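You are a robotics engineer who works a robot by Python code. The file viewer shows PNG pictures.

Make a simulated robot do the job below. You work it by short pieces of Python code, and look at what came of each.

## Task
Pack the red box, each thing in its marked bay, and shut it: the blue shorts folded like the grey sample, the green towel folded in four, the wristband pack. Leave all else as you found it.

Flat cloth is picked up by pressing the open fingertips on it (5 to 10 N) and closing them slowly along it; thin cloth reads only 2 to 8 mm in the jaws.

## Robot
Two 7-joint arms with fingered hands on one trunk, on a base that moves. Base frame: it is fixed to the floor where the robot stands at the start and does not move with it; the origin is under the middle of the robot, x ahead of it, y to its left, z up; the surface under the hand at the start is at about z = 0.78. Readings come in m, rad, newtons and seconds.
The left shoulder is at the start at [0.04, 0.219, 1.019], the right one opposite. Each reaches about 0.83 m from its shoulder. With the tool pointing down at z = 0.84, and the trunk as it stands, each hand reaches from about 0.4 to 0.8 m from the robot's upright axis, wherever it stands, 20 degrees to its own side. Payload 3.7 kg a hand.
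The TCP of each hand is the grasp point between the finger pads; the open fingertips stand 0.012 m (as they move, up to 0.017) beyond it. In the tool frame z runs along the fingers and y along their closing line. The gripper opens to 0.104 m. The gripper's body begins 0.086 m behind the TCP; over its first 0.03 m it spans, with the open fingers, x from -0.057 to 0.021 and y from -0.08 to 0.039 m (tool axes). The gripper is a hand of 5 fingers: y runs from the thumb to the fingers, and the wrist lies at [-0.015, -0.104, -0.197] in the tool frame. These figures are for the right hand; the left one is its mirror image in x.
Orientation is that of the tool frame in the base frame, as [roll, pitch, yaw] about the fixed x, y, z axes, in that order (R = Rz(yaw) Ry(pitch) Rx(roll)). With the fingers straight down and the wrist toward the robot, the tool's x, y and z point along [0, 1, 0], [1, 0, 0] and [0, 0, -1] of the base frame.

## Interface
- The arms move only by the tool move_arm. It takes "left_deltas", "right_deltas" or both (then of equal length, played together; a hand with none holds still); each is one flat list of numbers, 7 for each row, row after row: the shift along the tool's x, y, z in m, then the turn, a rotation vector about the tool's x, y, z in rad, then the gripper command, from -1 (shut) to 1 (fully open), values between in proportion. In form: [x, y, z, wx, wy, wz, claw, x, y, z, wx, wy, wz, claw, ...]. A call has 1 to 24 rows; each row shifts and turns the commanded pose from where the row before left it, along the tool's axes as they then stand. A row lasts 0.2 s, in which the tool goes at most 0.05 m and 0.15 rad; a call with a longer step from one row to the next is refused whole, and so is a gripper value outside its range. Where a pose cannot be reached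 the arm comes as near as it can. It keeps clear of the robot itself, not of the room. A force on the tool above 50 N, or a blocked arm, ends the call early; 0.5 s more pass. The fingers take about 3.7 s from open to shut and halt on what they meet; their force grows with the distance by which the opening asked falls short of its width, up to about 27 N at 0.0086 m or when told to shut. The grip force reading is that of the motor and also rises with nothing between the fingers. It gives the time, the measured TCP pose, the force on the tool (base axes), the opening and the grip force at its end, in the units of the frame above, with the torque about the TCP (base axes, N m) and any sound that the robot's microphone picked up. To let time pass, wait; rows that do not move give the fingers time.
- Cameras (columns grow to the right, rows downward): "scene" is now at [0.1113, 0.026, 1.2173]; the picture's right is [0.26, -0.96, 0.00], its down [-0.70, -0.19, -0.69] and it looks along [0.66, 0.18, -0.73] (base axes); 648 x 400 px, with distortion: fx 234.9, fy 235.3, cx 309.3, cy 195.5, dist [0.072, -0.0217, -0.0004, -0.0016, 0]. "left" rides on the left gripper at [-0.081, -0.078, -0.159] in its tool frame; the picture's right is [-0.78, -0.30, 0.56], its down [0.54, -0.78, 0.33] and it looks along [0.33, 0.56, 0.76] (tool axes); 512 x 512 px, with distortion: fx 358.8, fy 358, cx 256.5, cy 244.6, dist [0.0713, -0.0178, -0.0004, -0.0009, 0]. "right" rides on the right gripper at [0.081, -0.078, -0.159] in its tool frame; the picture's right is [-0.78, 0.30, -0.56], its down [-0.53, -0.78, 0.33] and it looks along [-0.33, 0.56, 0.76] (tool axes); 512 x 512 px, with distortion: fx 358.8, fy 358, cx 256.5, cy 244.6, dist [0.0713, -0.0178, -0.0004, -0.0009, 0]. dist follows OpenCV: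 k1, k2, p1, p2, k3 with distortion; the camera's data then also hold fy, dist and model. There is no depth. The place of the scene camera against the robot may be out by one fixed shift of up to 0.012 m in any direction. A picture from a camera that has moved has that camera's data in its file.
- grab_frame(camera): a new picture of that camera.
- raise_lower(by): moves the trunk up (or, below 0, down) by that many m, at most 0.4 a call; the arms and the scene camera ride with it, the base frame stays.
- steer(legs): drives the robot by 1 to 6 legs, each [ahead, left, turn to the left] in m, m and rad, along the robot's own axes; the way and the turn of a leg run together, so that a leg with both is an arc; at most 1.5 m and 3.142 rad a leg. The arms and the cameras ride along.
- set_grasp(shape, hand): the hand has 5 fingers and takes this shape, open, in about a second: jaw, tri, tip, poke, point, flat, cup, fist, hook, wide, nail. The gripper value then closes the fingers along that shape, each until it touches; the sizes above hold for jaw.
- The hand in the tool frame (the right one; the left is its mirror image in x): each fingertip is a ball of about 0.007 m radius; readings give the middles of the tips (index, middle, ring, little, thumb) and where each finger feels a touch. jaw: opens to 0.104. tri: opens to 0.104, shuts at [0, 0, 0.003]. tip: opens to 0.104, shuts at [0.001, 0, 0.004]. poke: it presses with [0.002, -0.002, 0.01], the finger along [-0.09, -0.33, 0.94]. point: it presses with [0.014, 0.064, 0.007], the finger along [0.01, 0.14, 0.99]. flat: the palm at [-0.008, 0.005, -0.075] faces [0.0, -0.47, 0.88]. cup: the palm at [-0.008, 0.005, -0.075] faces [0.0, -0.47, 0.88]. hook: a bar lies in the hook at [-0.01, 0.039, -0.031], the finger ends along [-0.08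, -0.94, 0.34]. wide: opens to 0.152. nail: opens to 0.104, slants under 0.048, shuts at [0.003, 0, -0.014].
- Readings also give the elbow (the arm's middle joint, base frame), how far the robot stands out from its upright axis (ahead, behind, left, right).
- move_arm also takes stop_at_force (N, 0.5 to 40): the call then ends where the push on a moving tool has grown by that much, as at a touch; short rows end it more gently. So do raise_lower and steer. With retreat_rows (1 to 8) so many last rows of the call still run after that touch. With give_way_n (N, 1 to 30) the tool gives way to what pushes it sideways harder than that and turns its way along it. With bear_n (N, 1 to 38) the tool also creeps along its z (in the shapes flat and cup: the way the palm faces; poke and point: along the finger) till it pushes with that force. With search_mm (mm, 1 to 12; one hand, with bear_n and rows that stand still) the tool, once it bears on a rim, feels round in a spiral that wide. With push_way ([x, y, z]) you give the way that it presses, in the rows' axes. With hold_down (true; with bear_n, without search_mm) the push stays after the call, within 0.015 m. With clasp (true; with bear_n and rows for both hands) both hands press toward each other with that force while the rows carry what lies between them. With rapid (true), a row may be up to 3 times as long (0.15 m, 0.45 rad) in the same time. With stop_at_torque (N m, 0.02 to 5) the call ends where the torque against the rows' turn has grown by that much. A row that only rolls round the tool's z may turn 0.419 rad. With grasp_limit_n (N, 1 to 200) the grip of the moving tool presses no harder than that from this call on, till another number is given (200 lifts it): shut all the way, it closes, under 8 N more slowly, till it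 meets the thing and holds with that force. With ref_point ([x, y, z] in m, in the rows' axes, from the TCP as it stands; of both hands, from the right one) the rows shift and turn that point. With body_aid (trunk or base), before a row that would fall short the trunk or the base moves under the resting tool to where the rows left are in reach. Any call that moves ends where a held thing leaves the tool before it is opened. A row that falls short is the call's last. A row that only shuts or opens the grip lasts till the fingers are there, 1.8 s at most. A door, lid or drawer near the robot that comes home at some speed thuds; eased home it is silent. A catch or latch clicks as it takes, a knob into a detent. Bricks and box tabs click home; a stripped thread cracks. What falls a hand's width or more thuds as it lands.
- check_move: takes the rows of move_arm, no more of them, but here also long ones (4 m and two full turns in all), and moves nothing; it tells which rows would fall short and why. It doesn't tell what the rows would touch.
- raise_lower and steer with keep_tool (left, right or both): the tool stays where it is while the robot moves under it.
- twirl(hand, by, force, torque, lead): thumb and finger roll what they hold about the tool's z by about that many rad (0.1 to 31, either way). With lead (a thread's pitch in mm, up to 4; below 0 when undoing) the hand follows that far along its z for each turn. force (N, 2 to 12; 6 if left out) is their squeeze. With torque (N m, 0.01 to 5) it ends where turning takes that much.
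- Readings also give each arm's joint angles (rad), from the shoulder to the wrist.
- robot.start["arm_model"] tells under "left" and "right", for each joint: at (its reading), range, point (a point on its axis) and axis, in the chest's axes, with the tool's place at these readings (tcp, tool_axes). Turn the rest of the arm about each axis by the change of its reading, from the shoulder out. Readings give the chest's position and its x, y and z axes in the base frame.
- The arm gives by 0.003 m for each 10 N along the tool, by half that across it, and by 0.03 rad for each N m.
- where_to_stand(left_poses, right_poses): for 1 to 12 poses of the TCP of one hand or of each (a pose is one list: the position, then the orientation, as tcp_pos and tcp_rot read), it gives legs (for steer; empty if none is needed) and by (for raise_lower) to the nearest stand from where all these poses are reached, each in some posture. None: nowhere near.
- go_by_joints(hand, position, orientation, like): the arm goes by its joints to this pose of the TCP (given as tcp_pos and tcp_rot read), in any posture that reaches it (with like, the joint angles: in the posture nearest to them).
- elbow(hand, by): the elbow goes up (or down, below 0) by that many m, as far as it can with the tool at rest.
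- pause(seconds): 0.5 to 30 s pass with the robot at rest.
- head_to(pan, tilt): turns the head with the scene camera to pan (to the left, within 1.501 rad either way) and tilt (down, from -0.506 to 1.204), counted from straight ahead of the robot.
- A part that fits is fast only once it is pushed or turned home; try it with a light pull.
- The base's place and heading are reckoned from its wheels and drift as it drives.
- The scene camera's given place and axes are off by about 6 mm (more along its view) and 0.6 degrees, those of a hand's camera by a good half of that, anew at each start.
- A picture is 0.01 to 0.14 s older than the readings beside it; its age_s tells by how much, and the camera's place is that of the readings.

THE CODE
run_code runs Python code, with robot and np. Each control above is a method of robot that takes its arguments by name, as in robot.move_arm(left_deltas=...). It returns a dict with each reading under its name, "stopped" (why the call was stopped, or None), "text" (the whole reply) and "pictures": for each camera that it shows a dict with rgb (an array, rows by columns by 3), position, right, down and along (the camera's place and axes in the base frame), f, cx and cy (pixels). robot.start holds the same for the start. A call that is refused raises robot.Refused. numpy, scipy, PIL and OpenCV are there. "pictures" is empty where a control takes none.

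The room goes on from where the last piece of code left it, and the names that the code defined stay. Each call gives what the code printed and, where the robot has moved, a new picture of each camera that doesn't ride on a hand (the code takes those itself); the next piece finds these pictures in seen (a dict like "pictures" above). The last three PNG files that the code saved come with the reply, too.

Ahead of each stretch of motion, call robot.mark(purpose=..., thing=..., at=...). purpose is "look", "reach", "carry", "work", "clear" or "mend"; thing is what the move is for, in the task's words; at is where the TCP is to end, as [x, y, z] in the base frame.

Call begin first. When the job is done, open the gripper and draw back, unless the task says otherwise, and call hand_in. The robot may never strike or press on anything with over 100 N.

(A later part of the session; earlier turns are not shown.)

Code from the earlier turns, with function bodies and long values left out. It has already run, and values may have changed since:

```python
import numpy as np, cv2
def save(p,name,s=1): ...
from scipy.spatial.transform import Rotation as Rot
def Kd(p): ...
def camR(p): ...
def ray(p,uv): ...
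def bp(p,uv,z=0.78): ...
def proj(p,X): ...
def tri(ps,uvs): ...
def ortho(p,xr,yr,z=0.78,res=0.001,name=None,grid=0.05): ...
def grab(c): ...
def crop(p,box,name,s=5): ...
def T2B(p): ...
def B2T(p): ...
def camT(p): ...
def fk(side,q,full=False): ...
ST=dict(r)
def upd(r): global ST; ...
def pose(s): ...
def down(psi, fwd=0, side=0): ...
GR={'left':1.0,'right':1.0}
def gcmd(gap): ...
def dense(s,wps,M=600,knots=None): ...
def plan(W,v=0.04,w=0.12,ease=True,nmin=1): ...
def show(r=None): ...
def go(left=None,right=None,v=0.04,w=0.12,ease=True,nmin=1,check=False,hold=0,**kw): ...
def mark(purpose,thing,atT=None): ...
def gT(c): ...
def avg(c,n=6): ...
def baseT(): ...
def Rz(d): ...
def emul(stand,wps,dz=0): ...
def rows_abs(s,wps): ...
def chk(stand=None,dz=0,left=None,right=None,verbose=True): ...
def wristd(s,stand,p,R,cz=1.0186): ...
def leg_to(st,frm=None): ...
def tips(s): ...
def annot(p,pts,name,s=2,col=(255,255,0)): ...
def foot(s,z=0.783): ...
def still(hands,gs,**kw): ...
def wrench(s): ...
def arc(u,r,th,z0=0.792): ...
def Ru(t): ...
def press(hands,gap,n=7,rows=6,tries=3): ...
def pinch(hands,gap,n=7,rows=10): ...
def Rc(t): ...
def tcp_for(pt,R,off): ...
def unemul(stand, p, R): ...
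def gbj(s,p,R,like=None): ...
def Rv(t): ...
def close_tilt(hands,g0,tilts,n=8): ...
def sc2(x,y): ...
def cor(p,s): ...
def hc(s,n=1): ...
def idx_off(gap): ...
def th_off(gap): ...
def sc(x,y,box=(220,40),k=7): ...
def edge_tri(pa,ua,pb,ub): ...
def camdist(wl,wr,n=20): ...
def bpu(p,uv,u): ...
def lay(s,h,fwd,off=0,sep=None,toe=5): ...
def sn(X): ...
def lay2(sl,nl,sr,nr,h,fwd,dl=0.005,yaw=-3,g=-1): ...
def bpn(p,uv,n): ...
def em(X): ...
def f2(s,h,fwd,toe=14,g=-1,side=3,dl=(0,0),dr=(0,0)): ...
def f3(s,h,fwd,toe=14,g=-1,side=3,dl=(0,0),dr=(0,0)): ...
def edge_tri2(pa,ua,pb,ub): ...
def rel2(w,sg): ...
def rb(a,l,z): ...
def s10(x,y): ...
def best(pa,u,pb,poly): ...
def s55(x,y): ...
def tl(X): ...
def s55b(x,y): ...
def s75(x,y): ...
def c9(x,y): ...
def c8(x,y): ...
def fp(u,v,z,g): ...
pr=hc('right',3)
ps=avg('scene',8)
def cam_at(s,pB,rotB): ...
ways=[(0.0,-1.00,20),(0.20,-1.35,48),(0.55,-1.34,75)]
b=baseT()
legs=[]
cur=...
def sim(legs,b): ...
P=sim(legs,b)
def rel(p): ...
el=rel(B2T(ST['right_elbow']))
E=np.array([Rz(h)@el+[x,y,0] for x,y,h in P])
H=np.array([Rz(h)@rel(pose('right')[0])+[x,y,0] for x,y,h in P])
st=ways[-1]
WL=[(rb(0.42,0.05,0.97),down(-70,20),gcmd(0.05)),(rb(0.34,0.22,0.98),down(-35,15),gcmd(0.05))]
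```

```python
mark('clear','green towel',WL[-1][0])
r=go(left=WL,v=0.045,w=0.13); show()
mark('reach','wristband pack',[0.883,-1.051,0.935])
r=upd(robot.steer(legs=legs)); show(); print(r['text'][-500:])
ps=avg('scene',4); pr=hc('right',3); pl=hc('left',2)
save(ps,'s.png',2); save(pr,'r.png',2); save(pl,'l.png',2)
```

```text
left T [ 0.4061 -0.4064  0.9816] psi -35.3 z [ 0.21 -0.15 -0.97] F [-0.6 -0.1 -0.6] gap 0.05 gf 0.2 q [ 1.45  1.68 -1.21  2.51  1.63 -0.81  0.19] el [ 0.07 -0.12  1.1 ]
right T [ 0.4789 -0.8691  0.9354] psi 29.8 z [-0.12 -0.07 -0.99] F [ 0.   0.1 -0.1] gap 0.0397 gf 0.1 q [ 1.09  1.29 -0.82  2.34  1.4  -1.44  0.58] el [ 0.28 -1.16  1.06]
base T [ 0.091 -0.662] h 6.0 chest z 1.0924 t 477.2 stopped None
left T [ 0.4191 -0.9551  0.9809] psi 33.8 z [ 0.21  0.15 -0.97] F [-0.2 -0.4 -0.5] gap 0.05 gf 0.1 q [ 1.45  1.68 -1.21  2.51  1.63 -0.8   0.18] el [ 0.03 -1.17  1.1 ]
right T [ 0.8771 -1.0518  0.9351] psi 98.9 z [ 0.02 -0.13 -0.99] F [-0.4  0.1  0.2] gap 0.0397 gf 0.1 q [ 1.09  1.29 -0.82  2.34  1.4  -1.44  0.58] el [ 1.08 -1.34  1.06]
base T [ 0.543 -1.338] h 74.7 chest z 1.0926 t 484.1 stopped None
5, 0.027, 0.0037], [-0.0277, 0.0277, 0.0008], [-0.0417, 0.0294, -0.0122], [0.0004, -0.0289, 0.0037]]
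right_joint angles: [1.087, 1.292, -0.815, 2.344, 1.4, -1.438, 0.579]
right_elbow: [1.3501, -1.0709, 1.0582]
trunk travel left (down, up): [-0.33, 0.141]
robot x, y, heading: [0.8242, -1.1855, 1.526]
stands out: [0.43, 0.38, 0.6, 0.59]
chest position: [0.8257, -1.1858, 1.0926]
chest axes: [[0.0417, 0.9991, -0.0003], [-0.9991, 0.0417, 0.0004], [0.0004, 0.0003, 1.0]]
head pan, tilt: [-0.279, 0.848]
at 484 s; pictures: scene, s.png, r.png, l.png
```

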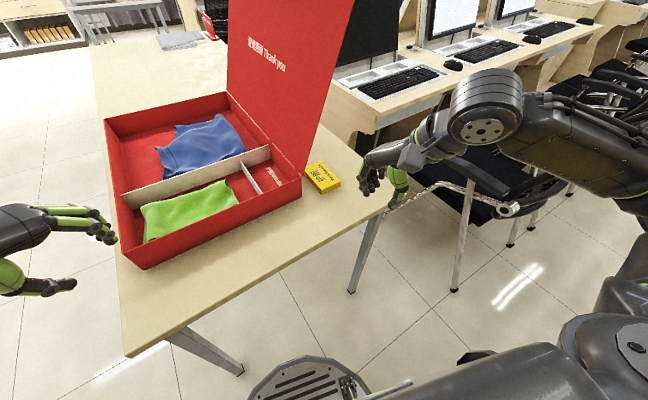

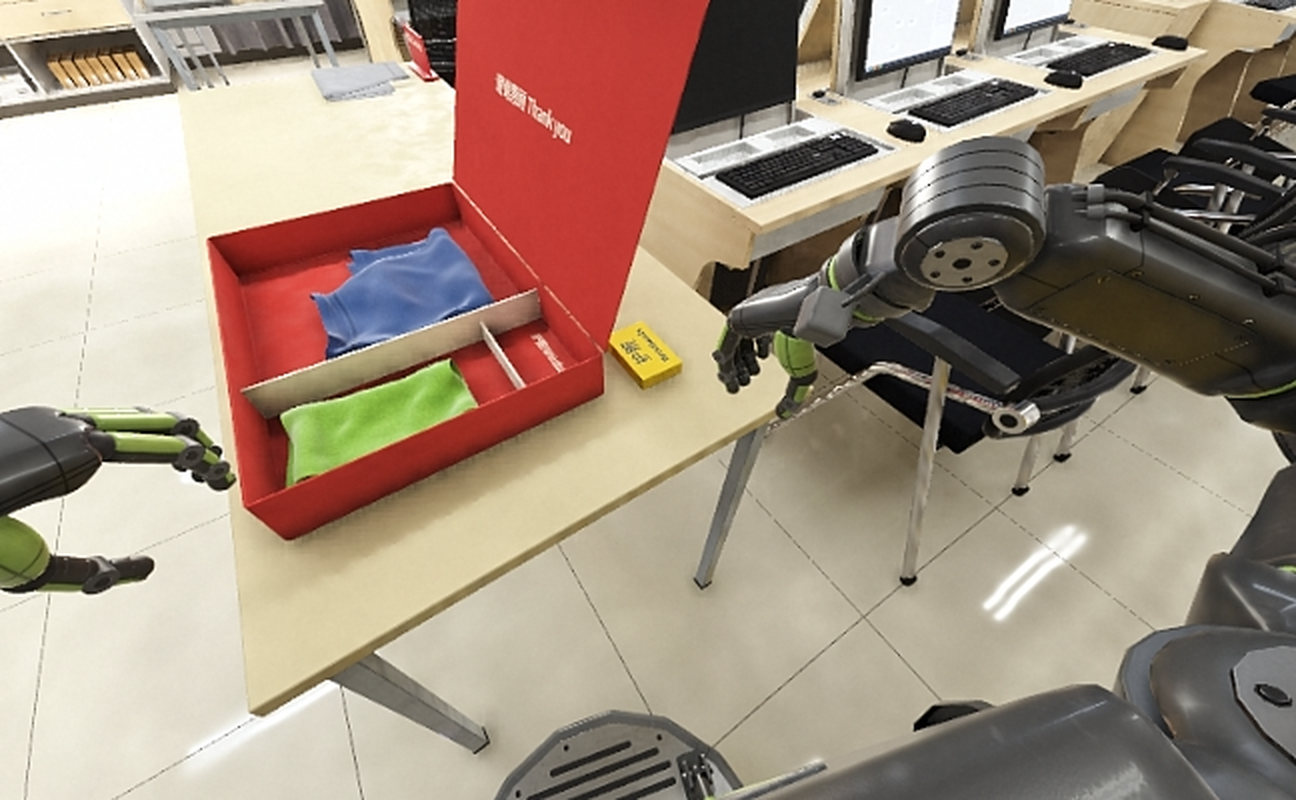

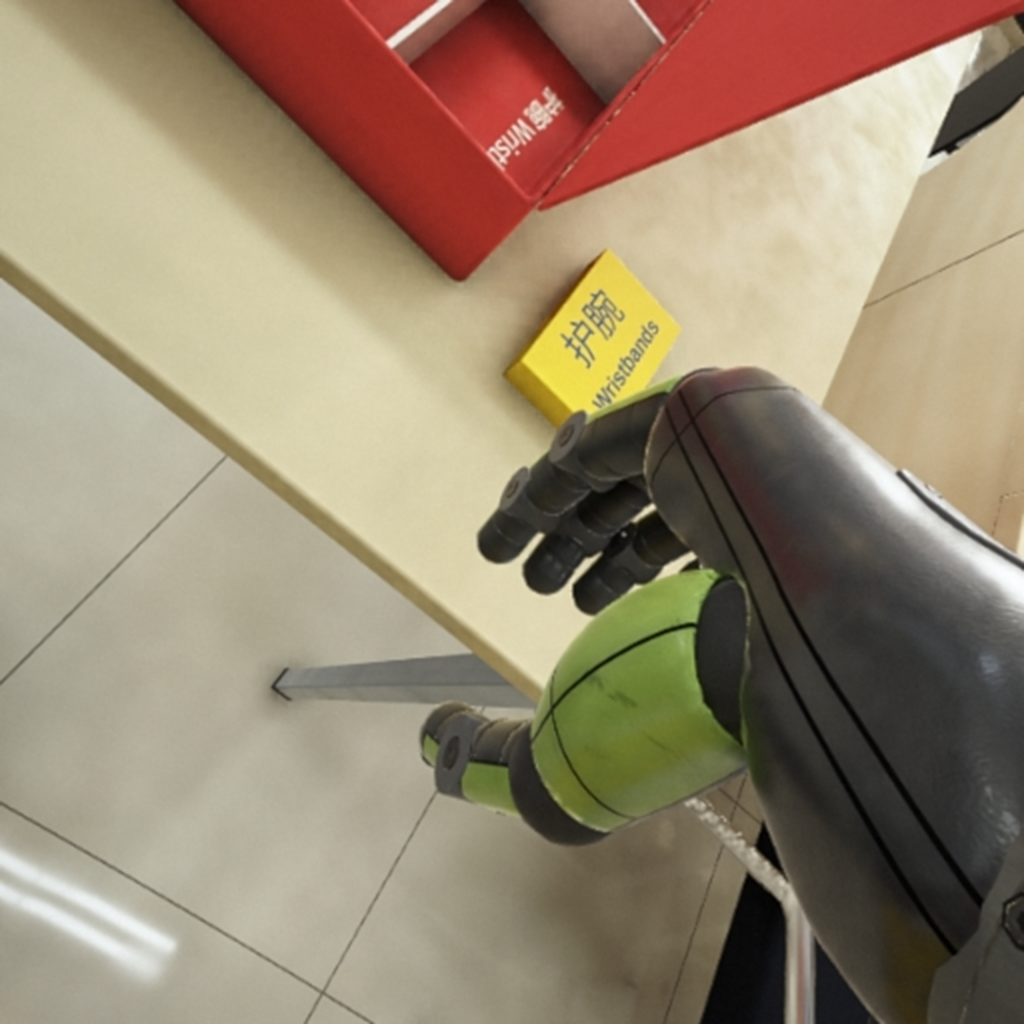

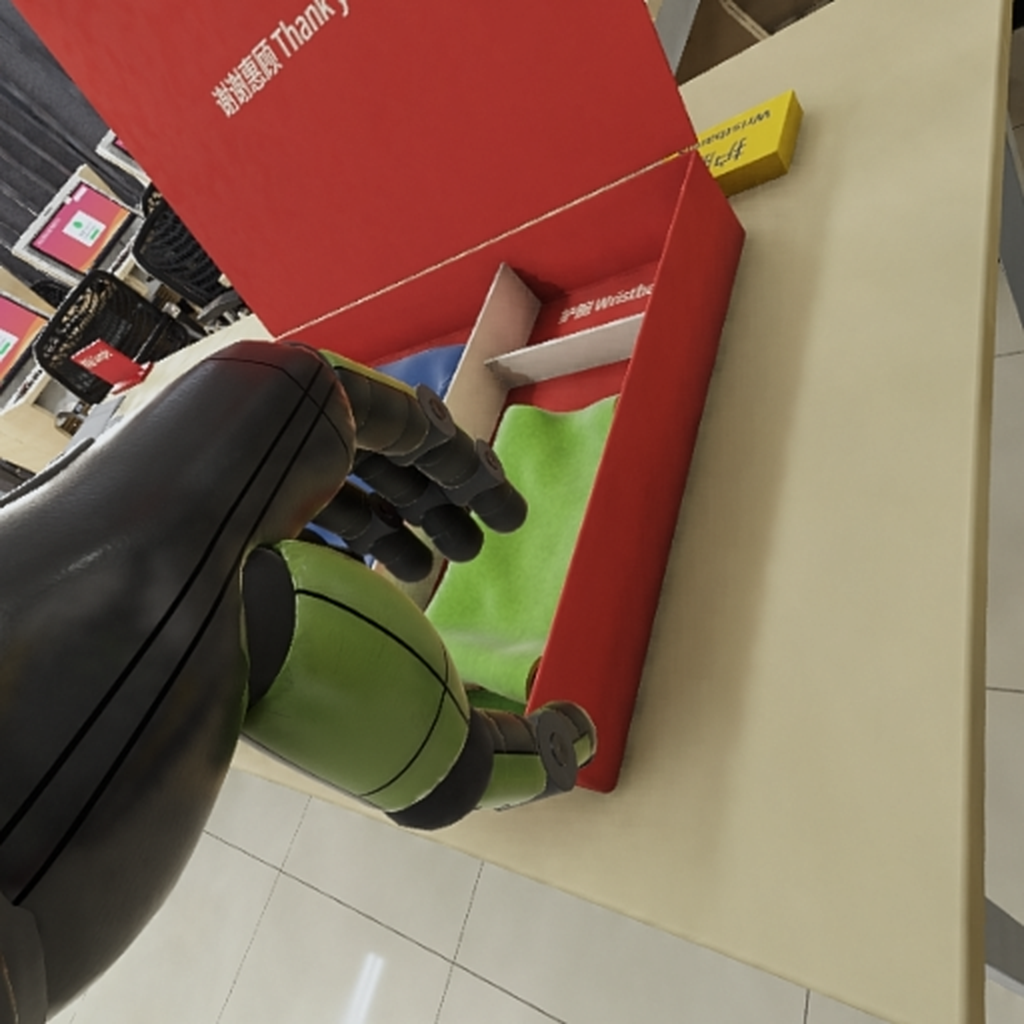

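```python
ps=avg('scene',10); pr=hc('right',5); pl=hc('left',4)
crop(pr,(180,0,360,230),'r.png',5); crop(ps,(230,130,350,210),'s.png',10); crop(pl,(230,30,420,210),'l.png',5)
```

```text
at 484 s; pictures: r.png, s.png, l.png
```

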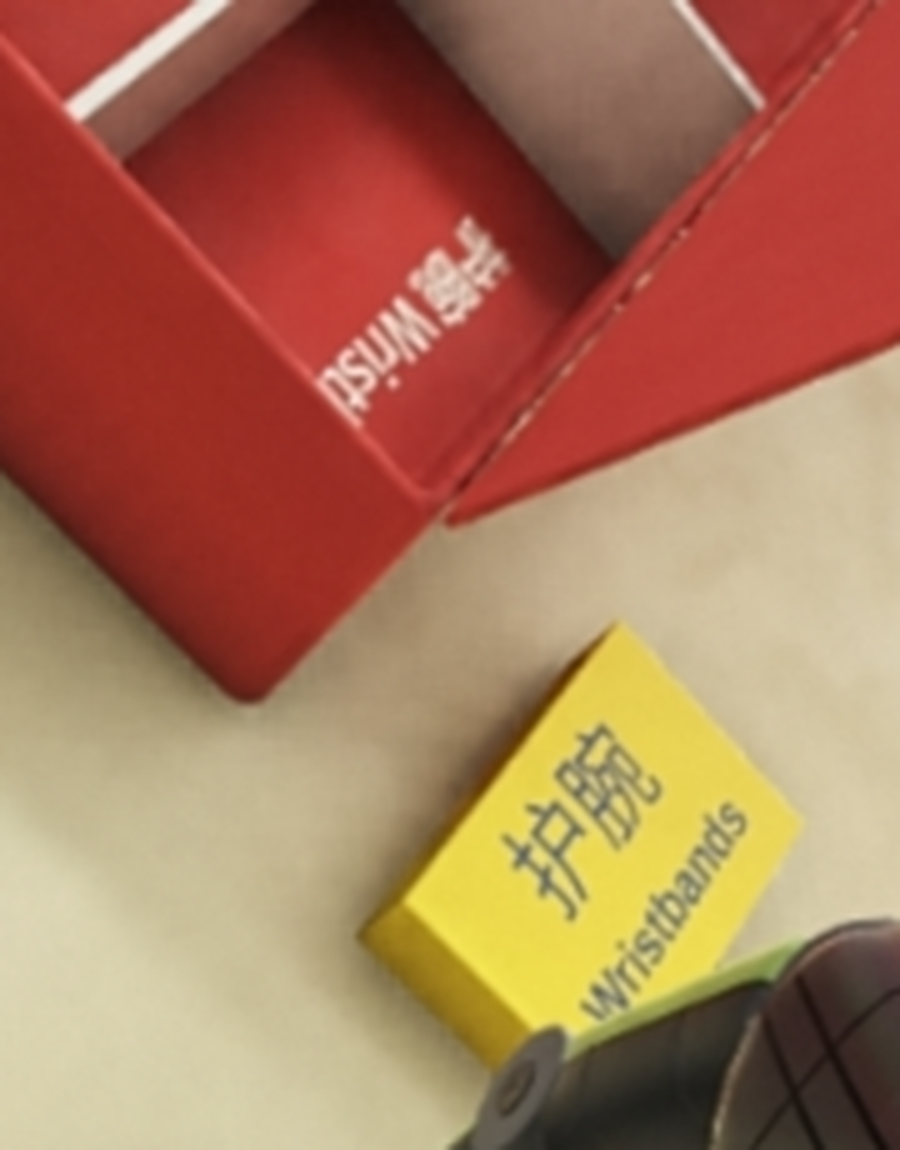

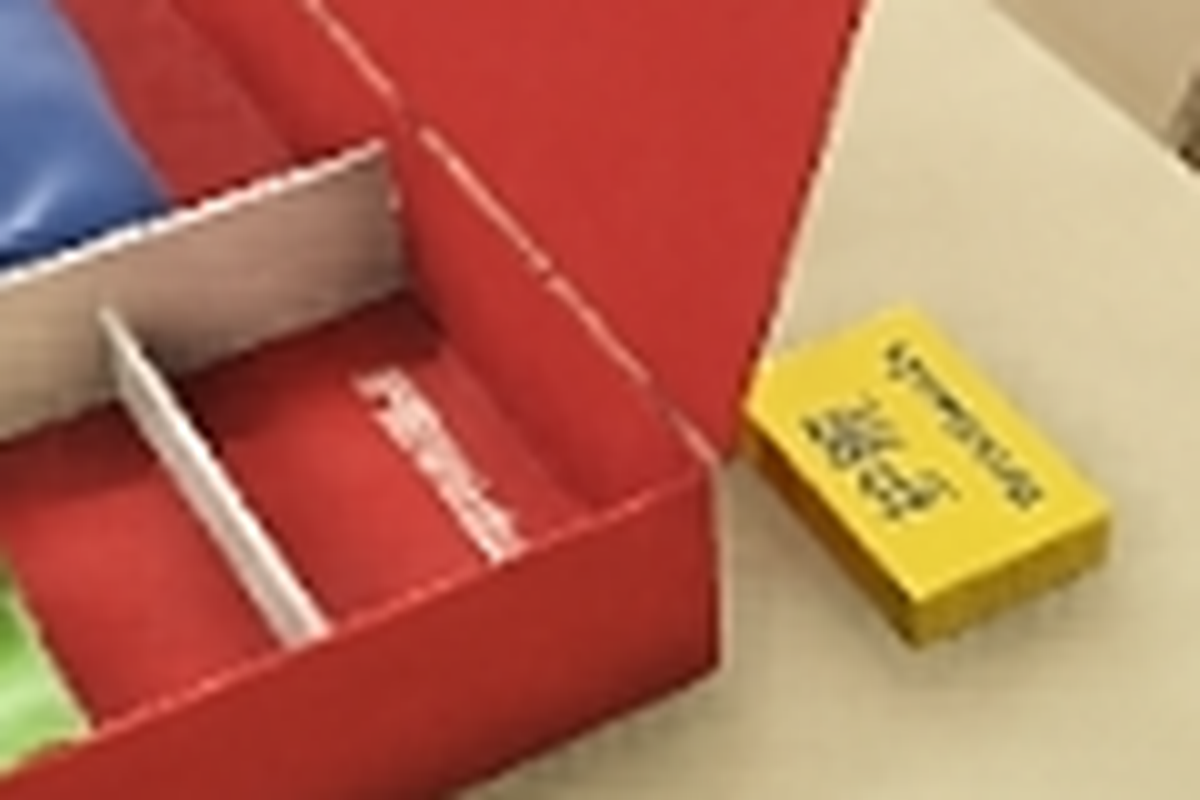

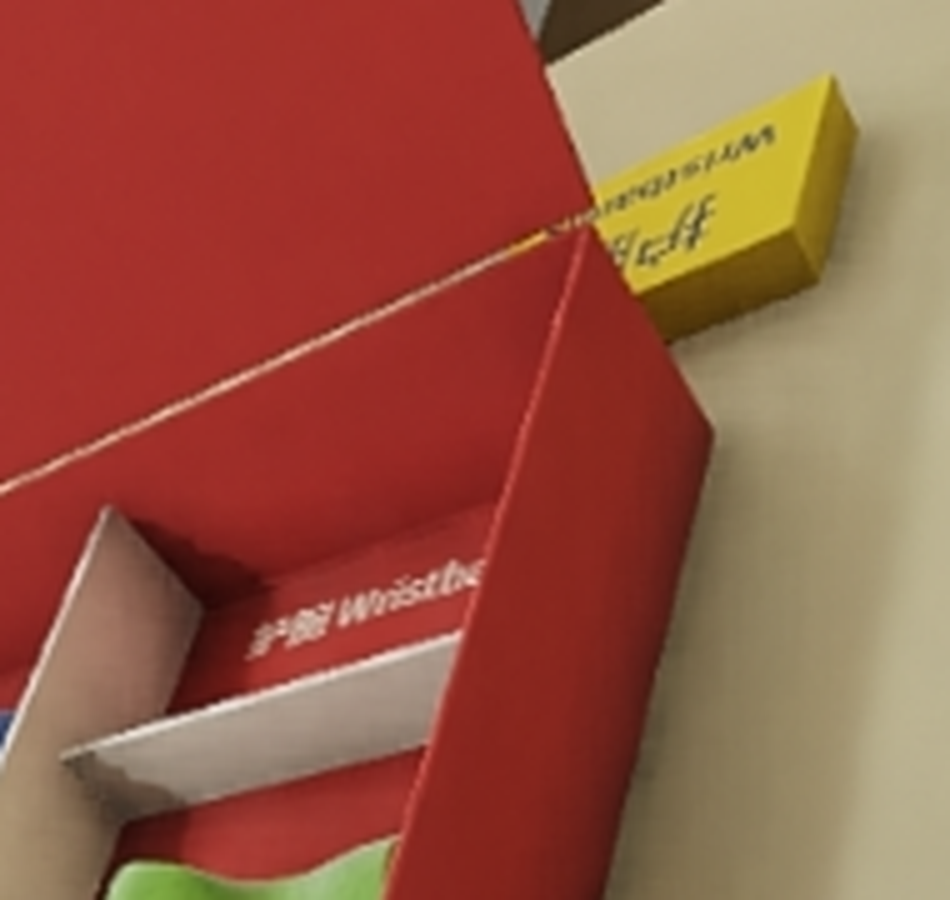

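```python
R_=lambda x,y:(180+x/5-.5,y/5-.5); S_=lambda x,y:(230+x/10-.5,130+y/10-.5); L_=lambda x,y:(230+x/5-.5,30+y/5-.5)
def T3(n,cams,uvs):
    X,e=tri(cams,[[u] for u in uvs]); print(n,X.round(4),np.round(e,4))
    return X
T3('pack near-front top',[pr,ps,pl],[R_(405,903),S_(918,602),L_(794,230)])
T3('pack near-front bot',[pr,ps,pl],[R_(357,937),S_(915,648),L_(820,282)])
T3('pack near-back top',[ps,pl],[S_(1113,505),L_(832,73)])
T3('pack far-back top',[pr,ps],[R_(805,824),S_(910,300)])
T3('box corner top',[pr,ps,pl],[R_(432,508),S_(712,467),L_(588,226)])
T3('box corner bot',[pr,ps,pl],[R_(247,705),S_(722,665),L_(715,432)])
T3('divider end top',[pr,ps,pl],[R_(765,103),S_(385,143),L_(108,506)])
T3('cross top',[ps,pl],[S_(105,310),L_(62,757)])
for z in (0.80,0.805):
    print('R top',z,bp(pr,[R_(405,903),R_(620,620),R_(805,824),R_(540,1030)],z).round(4)[:,:2].tolist())
    print('S top',z,bp(ps,[S_(918,602),S_(910,300),S_(1113,505)],z).round(4)[:,:2].tolist())
print('R bot',bp(pr,[R_(357,937),R_(497,1068),R_(247,705),R_(0,470)],0.78).round(4)[:,:2].tolist())
print('R floor',bp(pr,[R_(125,160),R_(320,0),R_(400,0),R_(620,263)],0.783).round(4)[:,:2].tolist())
print('R rim',bp(pr,[R_(432,500),R_(0,40),R_(875,0)],0.856).round(4)[:,:2].tolist())
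# lid edge on plane v
def bpv(p,uv,v):
    d=ray(p,uv); o=np.array(p['position']); return o+d*((v-o[1])/d[:,1])[:,None]
print(bpv(pr,[R_(450,527),R_(900,347),(511,9)],-0.868).round(3)); print(bpv(ps,[S_(730,460),S_(875,0),(355,0)],-0.868).round(3))
```

```text
pack near-front top [ 0.8601 -0.8773  0.8052] [0.0036 0.0047 0.0023]
pack near-front bot [ 0.8598 -0.8776  0.786 ] [0.0035 0.0047 0.0022]
pack near-back top [ 0.9173 -0.883   0.8147] [0.0016 0.0016]
pack far-back top [ 0.9451 -0.7355  0.7753] [0.0013 0.0013]
box corner top [ 0.8096 -0.8523  0.8617] [0.0033 0.0045 0.0023]
box corner bot [ 0.8096 -0.8537  0.7852] [0.0037 0.0046 0.0029]
divider end top [ 0.8058 -0.6542  0.8419] [0.0045 0.0063 0.0022]
cross top [ 0.6998 -0.6707  0.8288] [0.0003 0.0003]
R top 0.8 [[0.8647, -0.8715], [0.8655, -0.762], [0.9355, -0.7624], [0.9063, -0.8703]]
S top 0.8 [[0.858, -0.8728], [0.9272, -0.7615], [0.928, -0.8699]]
R top 0.805 [[0.8637, -0.8755], [0.8645, -0.7678], [0.9334, -0.7682], [0.9047, -0.8744]]
S top 0.805 [[0.8553, -0.8765], [0.9238, -0.7664], [0.9246, -0.8737]]
R bot [[0.8644, -0.8721], [0.9092, -0.8711], [0.8129, -0.847], [0.7437, -0.8494]]
R floor [[0.7141, -0.7625], [0.7142, -0.6733], [0.7259, -0.6488], [0.81, -0.6481]]
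R rim [[0.8119, -0.8432], [0.709, -0.8457], [0.8136, -0.6122]]
[[ 0.817 -0.868  0.878]
 [ 0.843 -0.868  0.958]
 [ 0.871 -0.868  1.039]]
[[ 0.801 -0.868  0.879]
 [ 0.841 -0.868  0.997]
 [ 0.905 -0.868  1.203]]
at 484 s; pictures: none, as the robot has not moved
```

```python
mark('reach','wristband pack',[0.887,-0.817,0.80])
r=upd(robot.set_grasp(shape='wide',hand='right')); GR['right']=1.0
print(ST['right_finger_gap'],ST['right_fingertips'])
gw=lambda g: 2*g/0.152-1
R=down(90.3)
W=[([0.892,-0.93,0.865],down(93,0),gw(0.14)),([0.889,-0.845,0.84],R,gw(0.135))]
go(right=W,check=True)
r=go(right=W,v=0.025,w=0.1); show(); print(ST['right_finger_gap'],ST['right_fingertips']); print(tips('right').round(3))
ps=avg('scene',4); pr=hc('right',3); pl=hc('left',3)
crop(ps,(230,20,480,230),'s.png',4); save(pr,'r.png',2); crop(pl,(230,0,512,210),'l.png',4)
```

```text
0.148 [[0.0061, 0.0806, -0.0132], [-0.0113, 0.0789, -0.0103], [-0.0288, 0.0781, -0.0133], [-0.0454, 0.0739, -0.0323], [-0.0007, -0.082, -0.0128]]
7 rows; every row is in reach
right fingertips at the last pose, as now bent (base frame): [[1.03, -0.55, 0.853], [1.047, -0.549, 0.849], [1.064, -0.545, 0.852], [1.082, -0.545, 0.873], [1.074, -0.707, 0.852]]
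left T [ 0.4184 -0.9545  0.9806] psi 33.9 z [ 0.22  0.15 -0.97] F [-0.2 -0.4 -0.7] gap 0.05 gf 0.1 q [ 1.45  1.68 -1.21  2.51  1.63 -0.8   0.18] el [ 0.03 -1.17  1.1 ]
right T [ 0.8889 -0.8444  0.839 ] psi 90.1 z [-0. -0. -1.] F [-0.3  0.1  0. ] gap 0.1346 gf 0.0 q [ 1.03  0.78 -0.98  1.7   0.91 -1.22  0.51] el [ 1.02 -1.21  0.98]
base T [ 0.543 -1.338] h 74.7 chest z 1.0925 t 487.9 stopped None
0.1346 [[0.0051, 0.0669, -0.0034], [-0.0111, 0.0715, -0.0066], [-0.0265, 0.0752, -0.0092], [-0.0441, 0.0717, -0.0305], [0.0001, -0.0622, -0.0021]]
[[ 0.884 -0.778  0.842]
 [ 0.9   -0.773  0.845]
 [ 0.915 -0.769  0.848]
 [ 0.933 -0.773  0.869]
 [ 0.889 -0.907  0.841]]
at 488 s; pictures: scene, s.png, r.png, l.png
```

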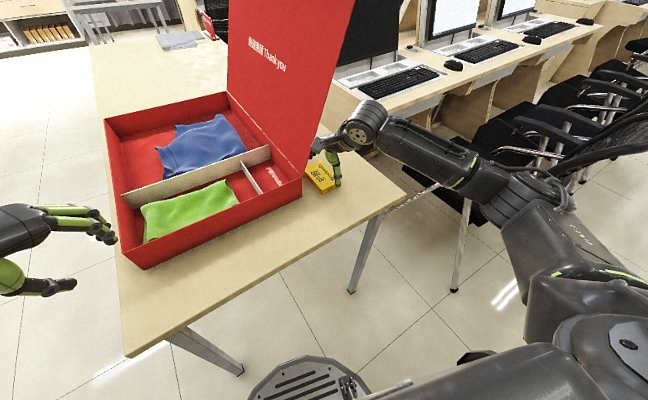

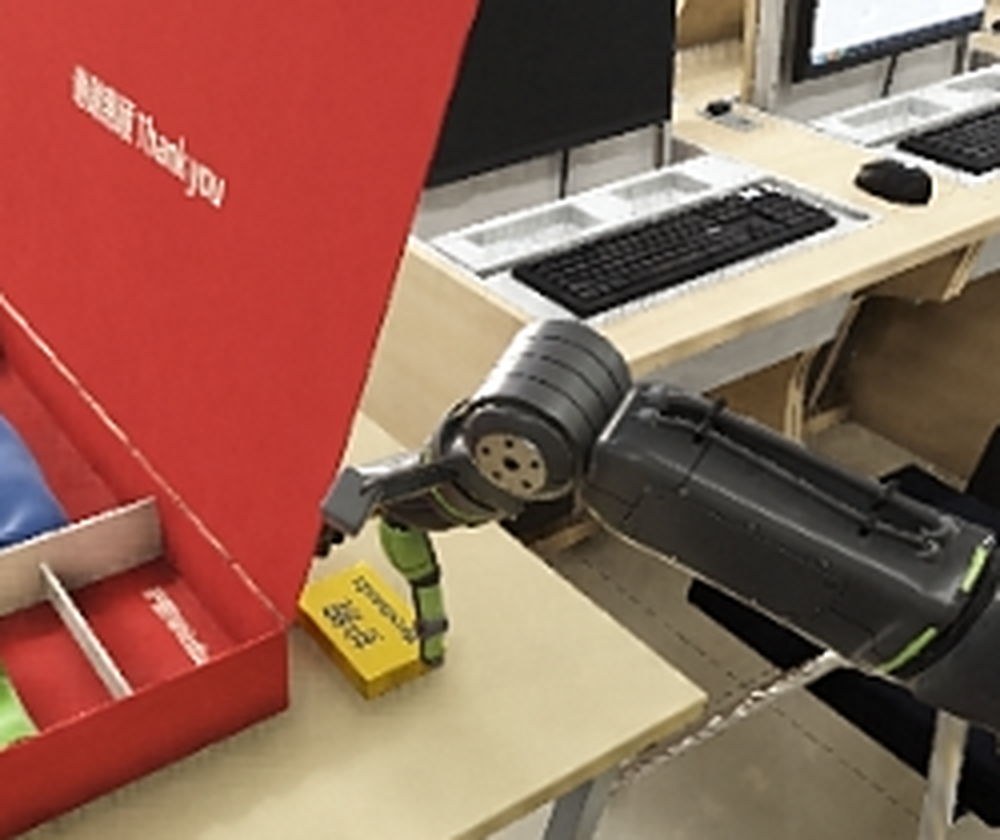

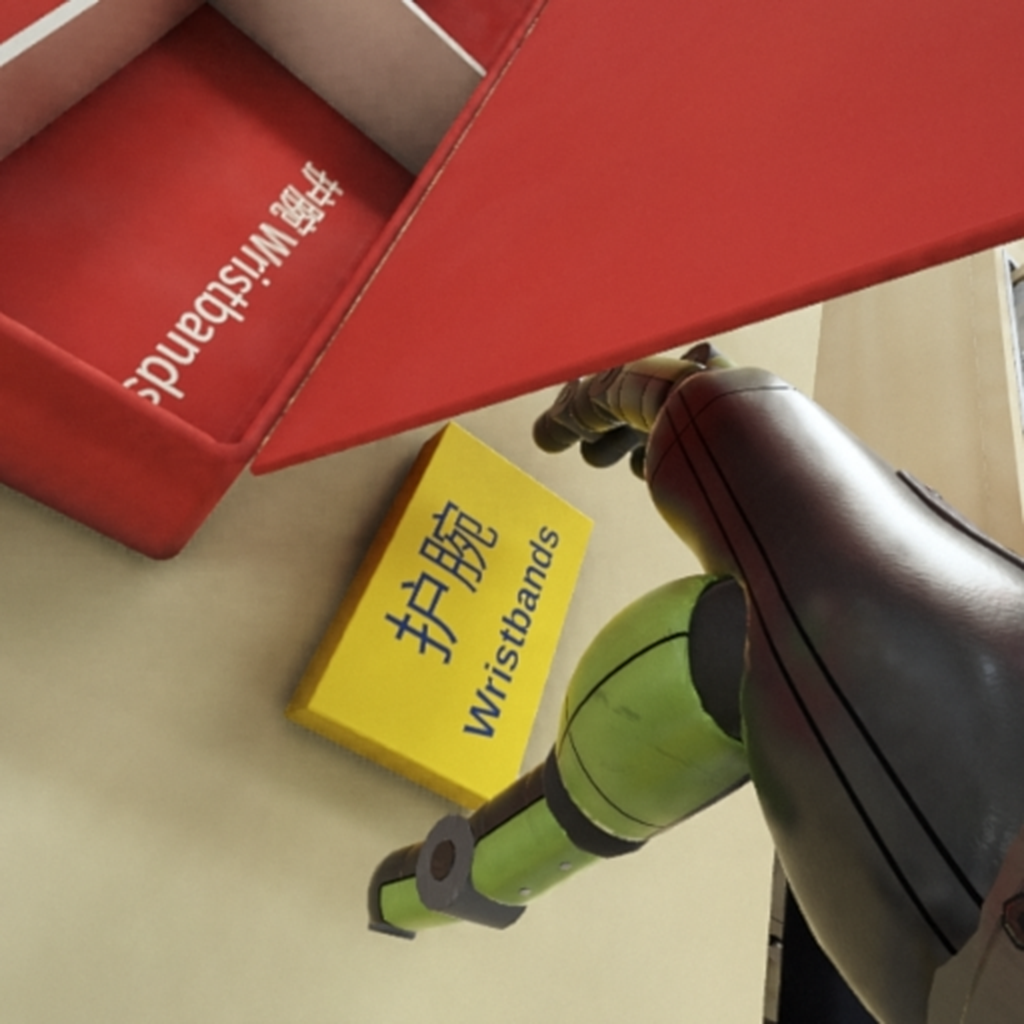

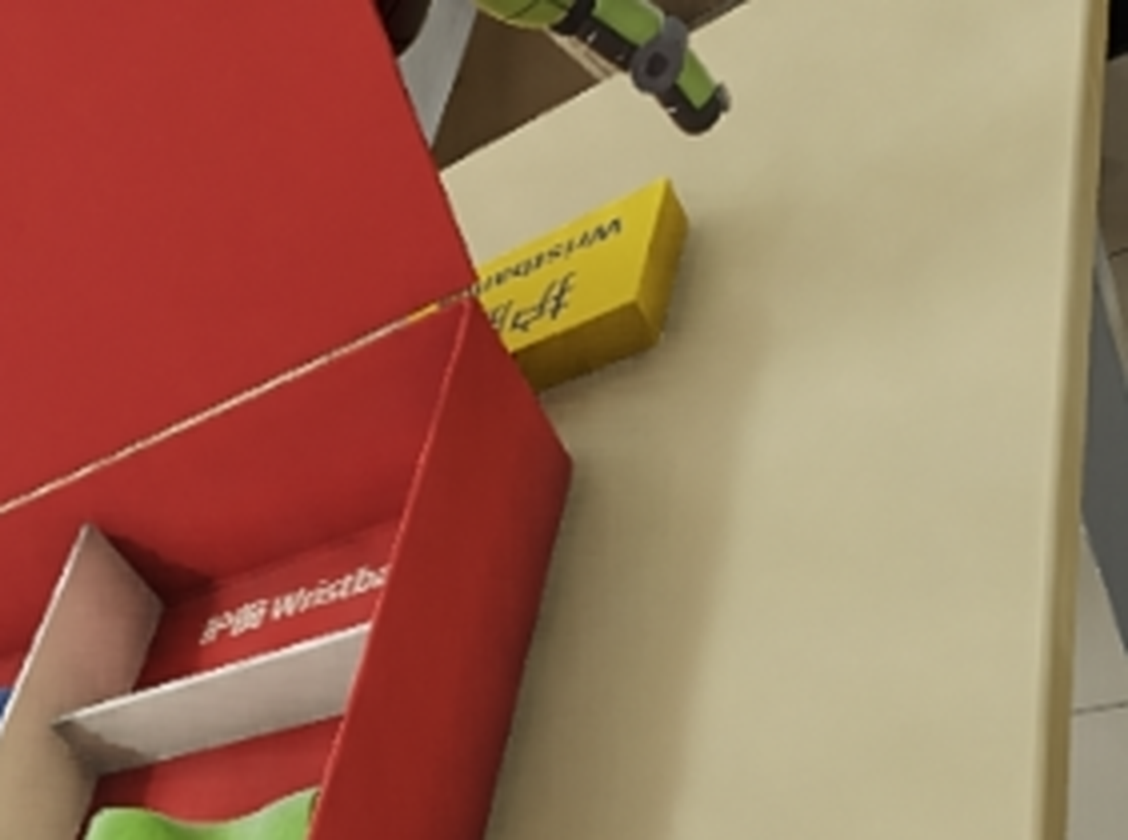

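```python
h=lambda x,y:(x/2-.25,y/2-.25)
print('top',bp(pr,[h(305,707),h(451,421),h(594,523),h(490,800)],0.80).round(4)[:,:2].tolist())
print('bot',bp(pr,[h(285,714),h(465,808),h(165,560)],0.78).round(4)[:,:2].tolist())
print('floor',bp(pr,[h(0,162),h(207,3),h(415,176)],0.783).round(4)[:,:2].tolist())
print('rim in',bp(pr,[h(235,444),h(0,313),h(535,0)],0.856).round(4)[:,:2].tolist())
print('lid',bpv(pr,[h(255,474),h(600,370),h(1023,236)],-0.846).round(3).tolist())
annot(pr,tips('right'),'a.png',2); print(pr['position'])
```

```text
top [[0.8616, -0.8734], [0.8636, -0.7644], [0.933, -0.7652], [0.9251, -0.8736]]
bot [[0.8624, -0.8728], [0.9287, -0.8745], [0.8113, -0.8494]]
floor [[0.7133, -0.7686], [0.7134, -0.6542], [0.8075, -0.6529]]
rim in [[0.8089, -0.8456], [0.7637, -0.8473], [0.8087, -0.6219]]
lid [[0.816, -0.846, 0.849], [0.844, -0.846, 0.935], [0.858, -0.846, 0.981]]
[ 0.80914474 -0.92002629  1.00057368]
at 488 s; pictures: a.png
```

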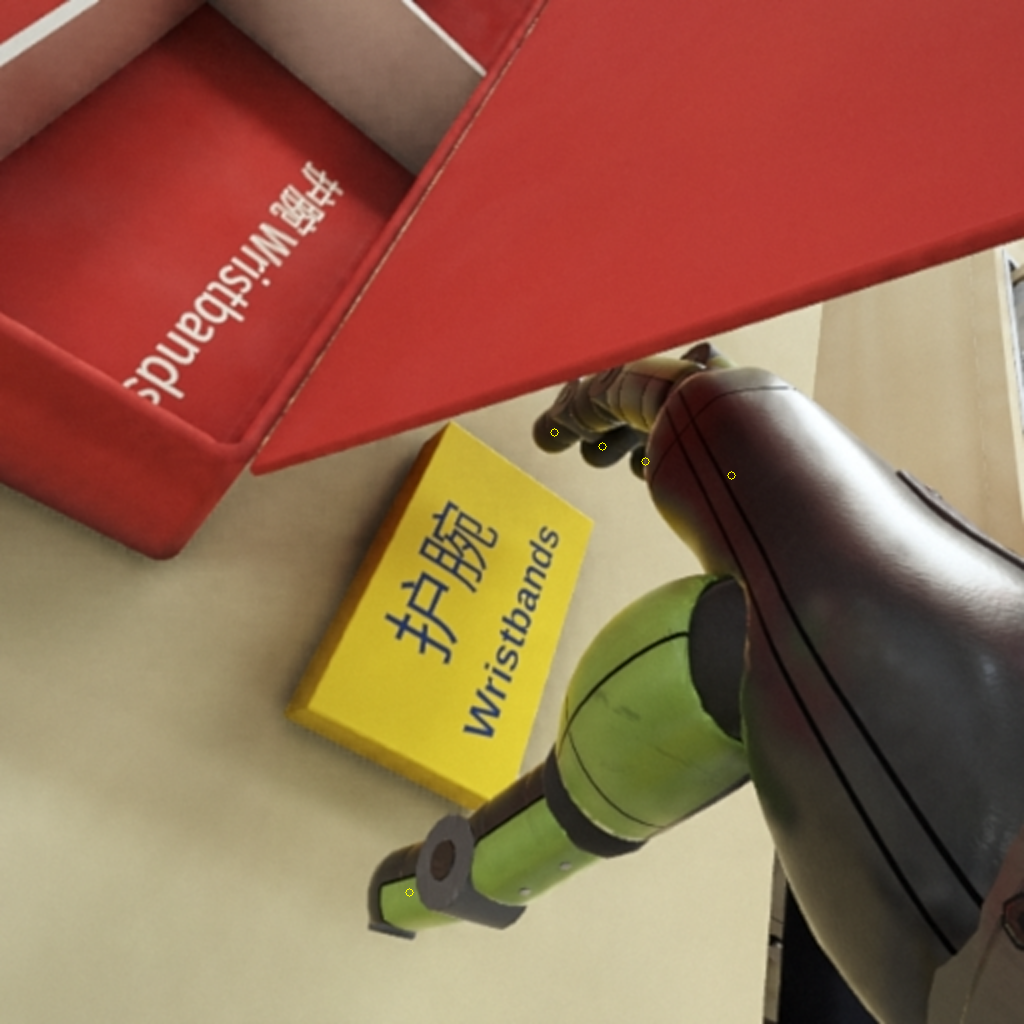

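```python
R=down(89.5)
W=[([0.887,-0.821,0.822],R,gw(0.145)),([0.886,-0.821,0.7915],R,gw(0.145))]
mark('reach','wristband pack',W[-1][0])
r=go(right=W,v=0.012,stop_at_force=4); show(); print(tips('right').round(3))
if not r['stopped']:
    r=still(['right'],[gw(0.135),gw(0.12),gw(0.10),gw(0.07),gw(0.07)],grasp_limit_n=5)
    show(); print(tips('right').round(3)); print([l for l in r['text'].split('\n') if 'touch' in l or 'sound' in l])
pr=hc('right',2); pl=hc('left',2); save(pr,'r.png',2); crop(pl,(230,0,512,210),'l.png',4)
```

```text
left T [ 0.4183 -0.9543  0.9805] psi 33.9 z [ 0.22  0.15 -0.97] F [-0.1 -0.5 -0.6] gap 0.05 gf 0.1 q [ 1.45  1.68 -1.21  2.51  1.63 -0.81  0.18] el [ 0.03 -1.17  1.1 ]
right T [ 0.8869 -0.8207  0.7925] psi 89.9 z [ 0.01  0.   -1.  ] F [-0.2  0.  -0.1] gap 0.1445 gf 0.1 q [ 0.99  0.71 -1.03  1.56  0.84 -1.11  0.49] el [ 1.01 -1.2   0.96]
base T [ 0.543 -1.338] h 74.7 chest z 1.0922 t 491.3 stopped None
[[ 0.88  -0.741  0.804]
 [ 0.897 -0.742  0.803]
 [ 0.915 -0.741  0.807]
 [ 0.932 -0.745  0.828]
 [ 0.886 -0.901  0.804]]
left T [ 0.418  -0.9549  0.9806] psi 33.9 z [ 0.22  0.15 -0.97] F [-0.1 -0.5 -0.5] gap 0.05 gf 0.0 q [ 1.45  1.68 -1.21  2.51  1.63 -0.81  0.18] el [ 0.03 -1.17  1.1 ]
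right T [ 0.8868 -0.8203  0.7956] psi 89.8 z [ 0.  0. -1.] F [-0.2  0.   5. ] gap 0.1063 gf 5.5 q [ 1.    0.71 -1.03  1.56  0.84 -1.12  0.49] el [ 1.01 -1.2   0.96]
base T [ 0.543 -1.338] h 74.7 chest z 1.0922 t 494.9 stopped None
[[ 0.881 -0.761  0.793]
 [ 0.898 -0.761  0.794]
 [ 0.914 -0.764  0.796]
 [ 0.93  -0.765  0.813]
 [ 0.886 -0.885  0.795]]
['right_touch: [[0.006, 0.051, -0.0048], -, [-0.0274, 0.0521, -0.0003], -, [0.0004, -0.0578, -0.0042]]']
at 495 s; pictures: scene, r.png, l.png
```

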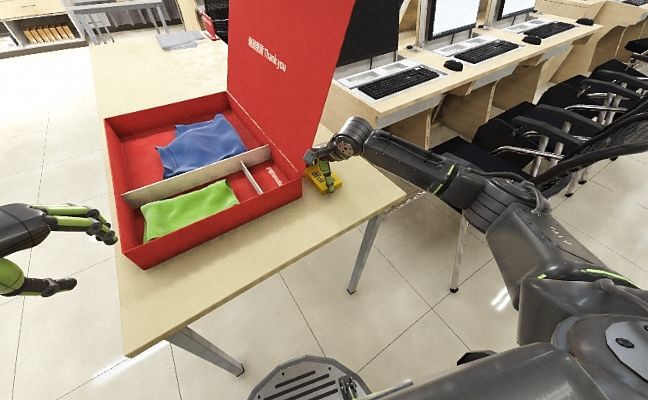

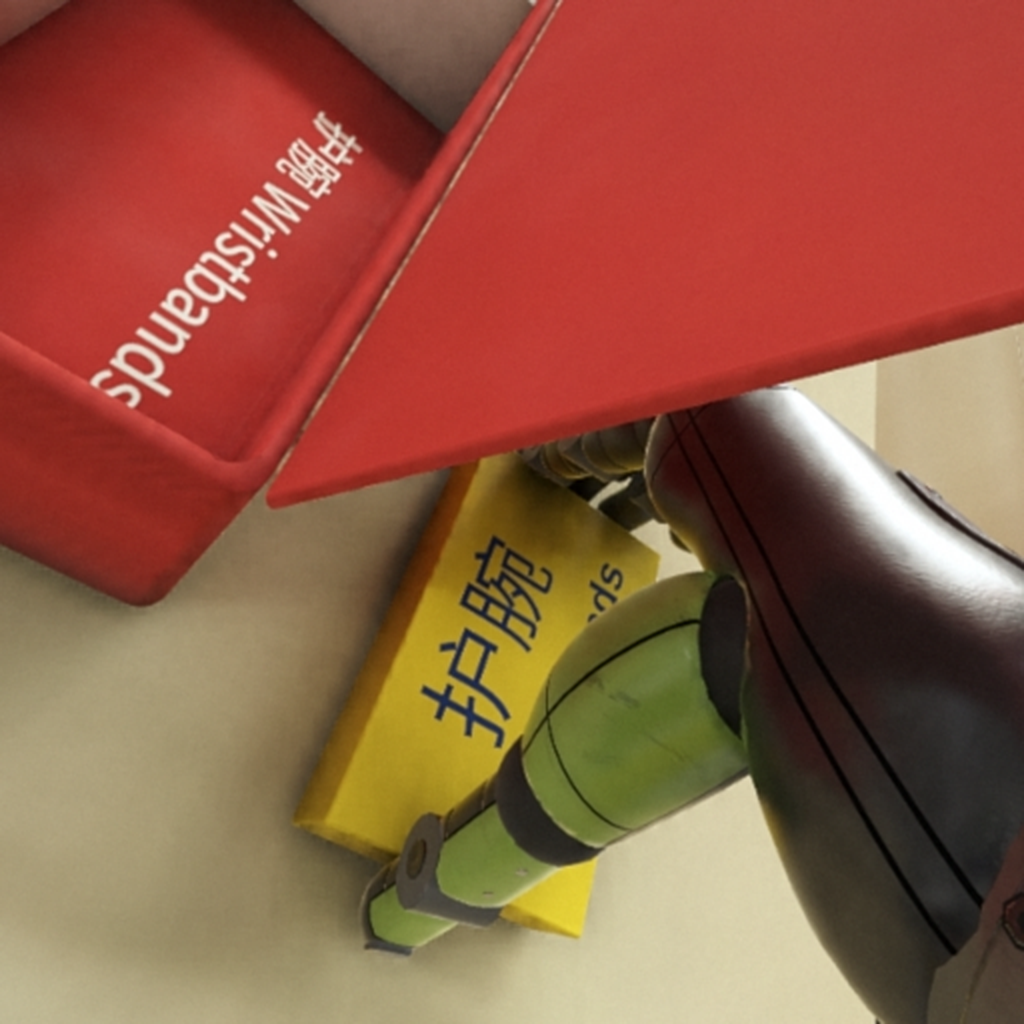

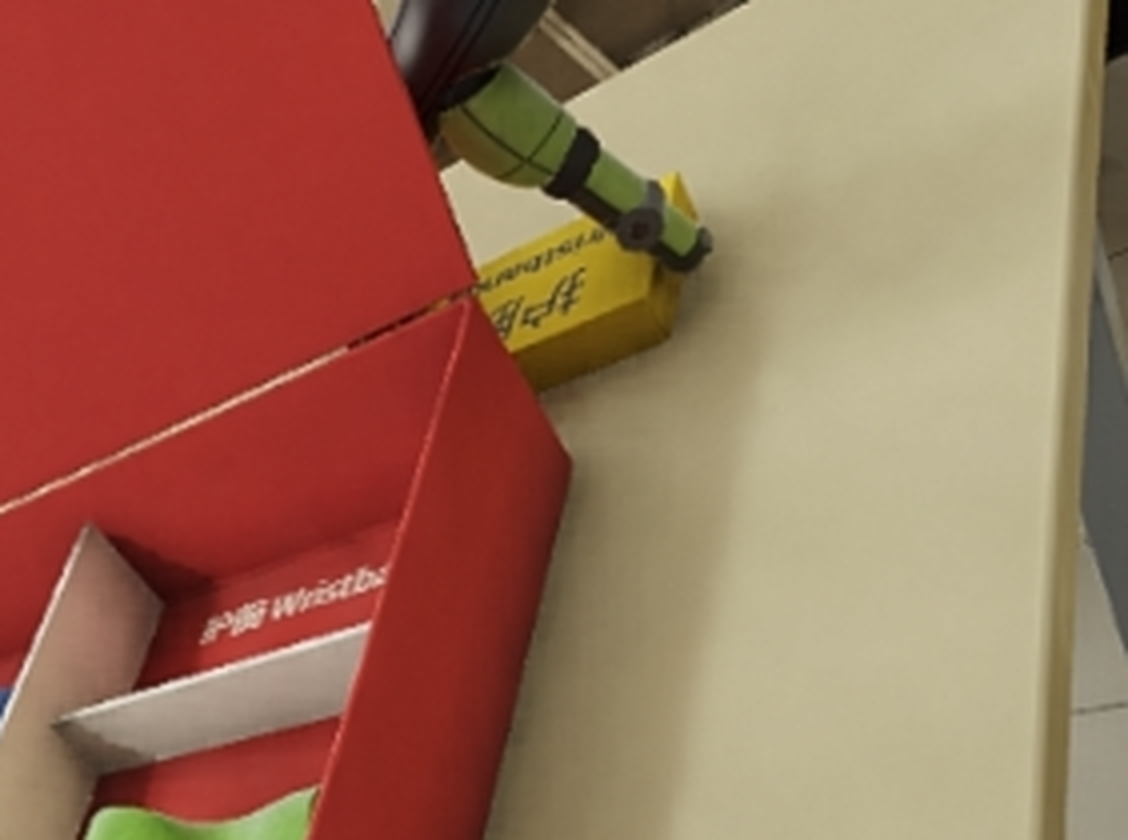

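```python
R=down(89.8); g=GR['right']
mark('carry','wristband pack',[0.747,-0.753,0.80])
r=go(right=[([0.887,-0.823,0.812],R,g),([0.887,-0.86,0.825],R,g)],v=0.012); show(); print([l for l in r['text'].split('\n') if 'touch' in l or 'sound' in l])
pr=hc('right',2); pl=hc('left',2); save(pr,'r.png',2); crop(pl,(230,0,512,210),'l.png',4)
```

```text
left T [ 0.4185 -0.9546  0.9806] psi 33.9 z [ 0.22  0.15 -0.97] F [-0.4 -0.4 -0.5] gap 0.05 gf 0.1 q [ 1.45  1.68 -1.21  2.51  1.63 -0.81  0.18] el [ 0.03 -1.17  1.1 ]
right T [ 0.8874 -0.8607  0.8215] psi 89.8 z [-0.   -0.01 -1.  ] F [-0.6  0.3 -0.5] gap 0.1063 gf 4.8 q [ 0.98  0.82 -0.99  1.75  0.88 -1.2   0.56] el [ 1.03 -1.23  0.97]
base T [ 0.543 -1.338] h 74.7 chest z 1.0922 t 496.8 stopped None
['right_touch: [[0.0057, 0.0522, -0.0041], -, [-0.0276, 0.0513, -0.0001], -, [-0.0004, -0.0569, -0.0043]]']
at 497 s; pictures: scene, r.png, l.png
```

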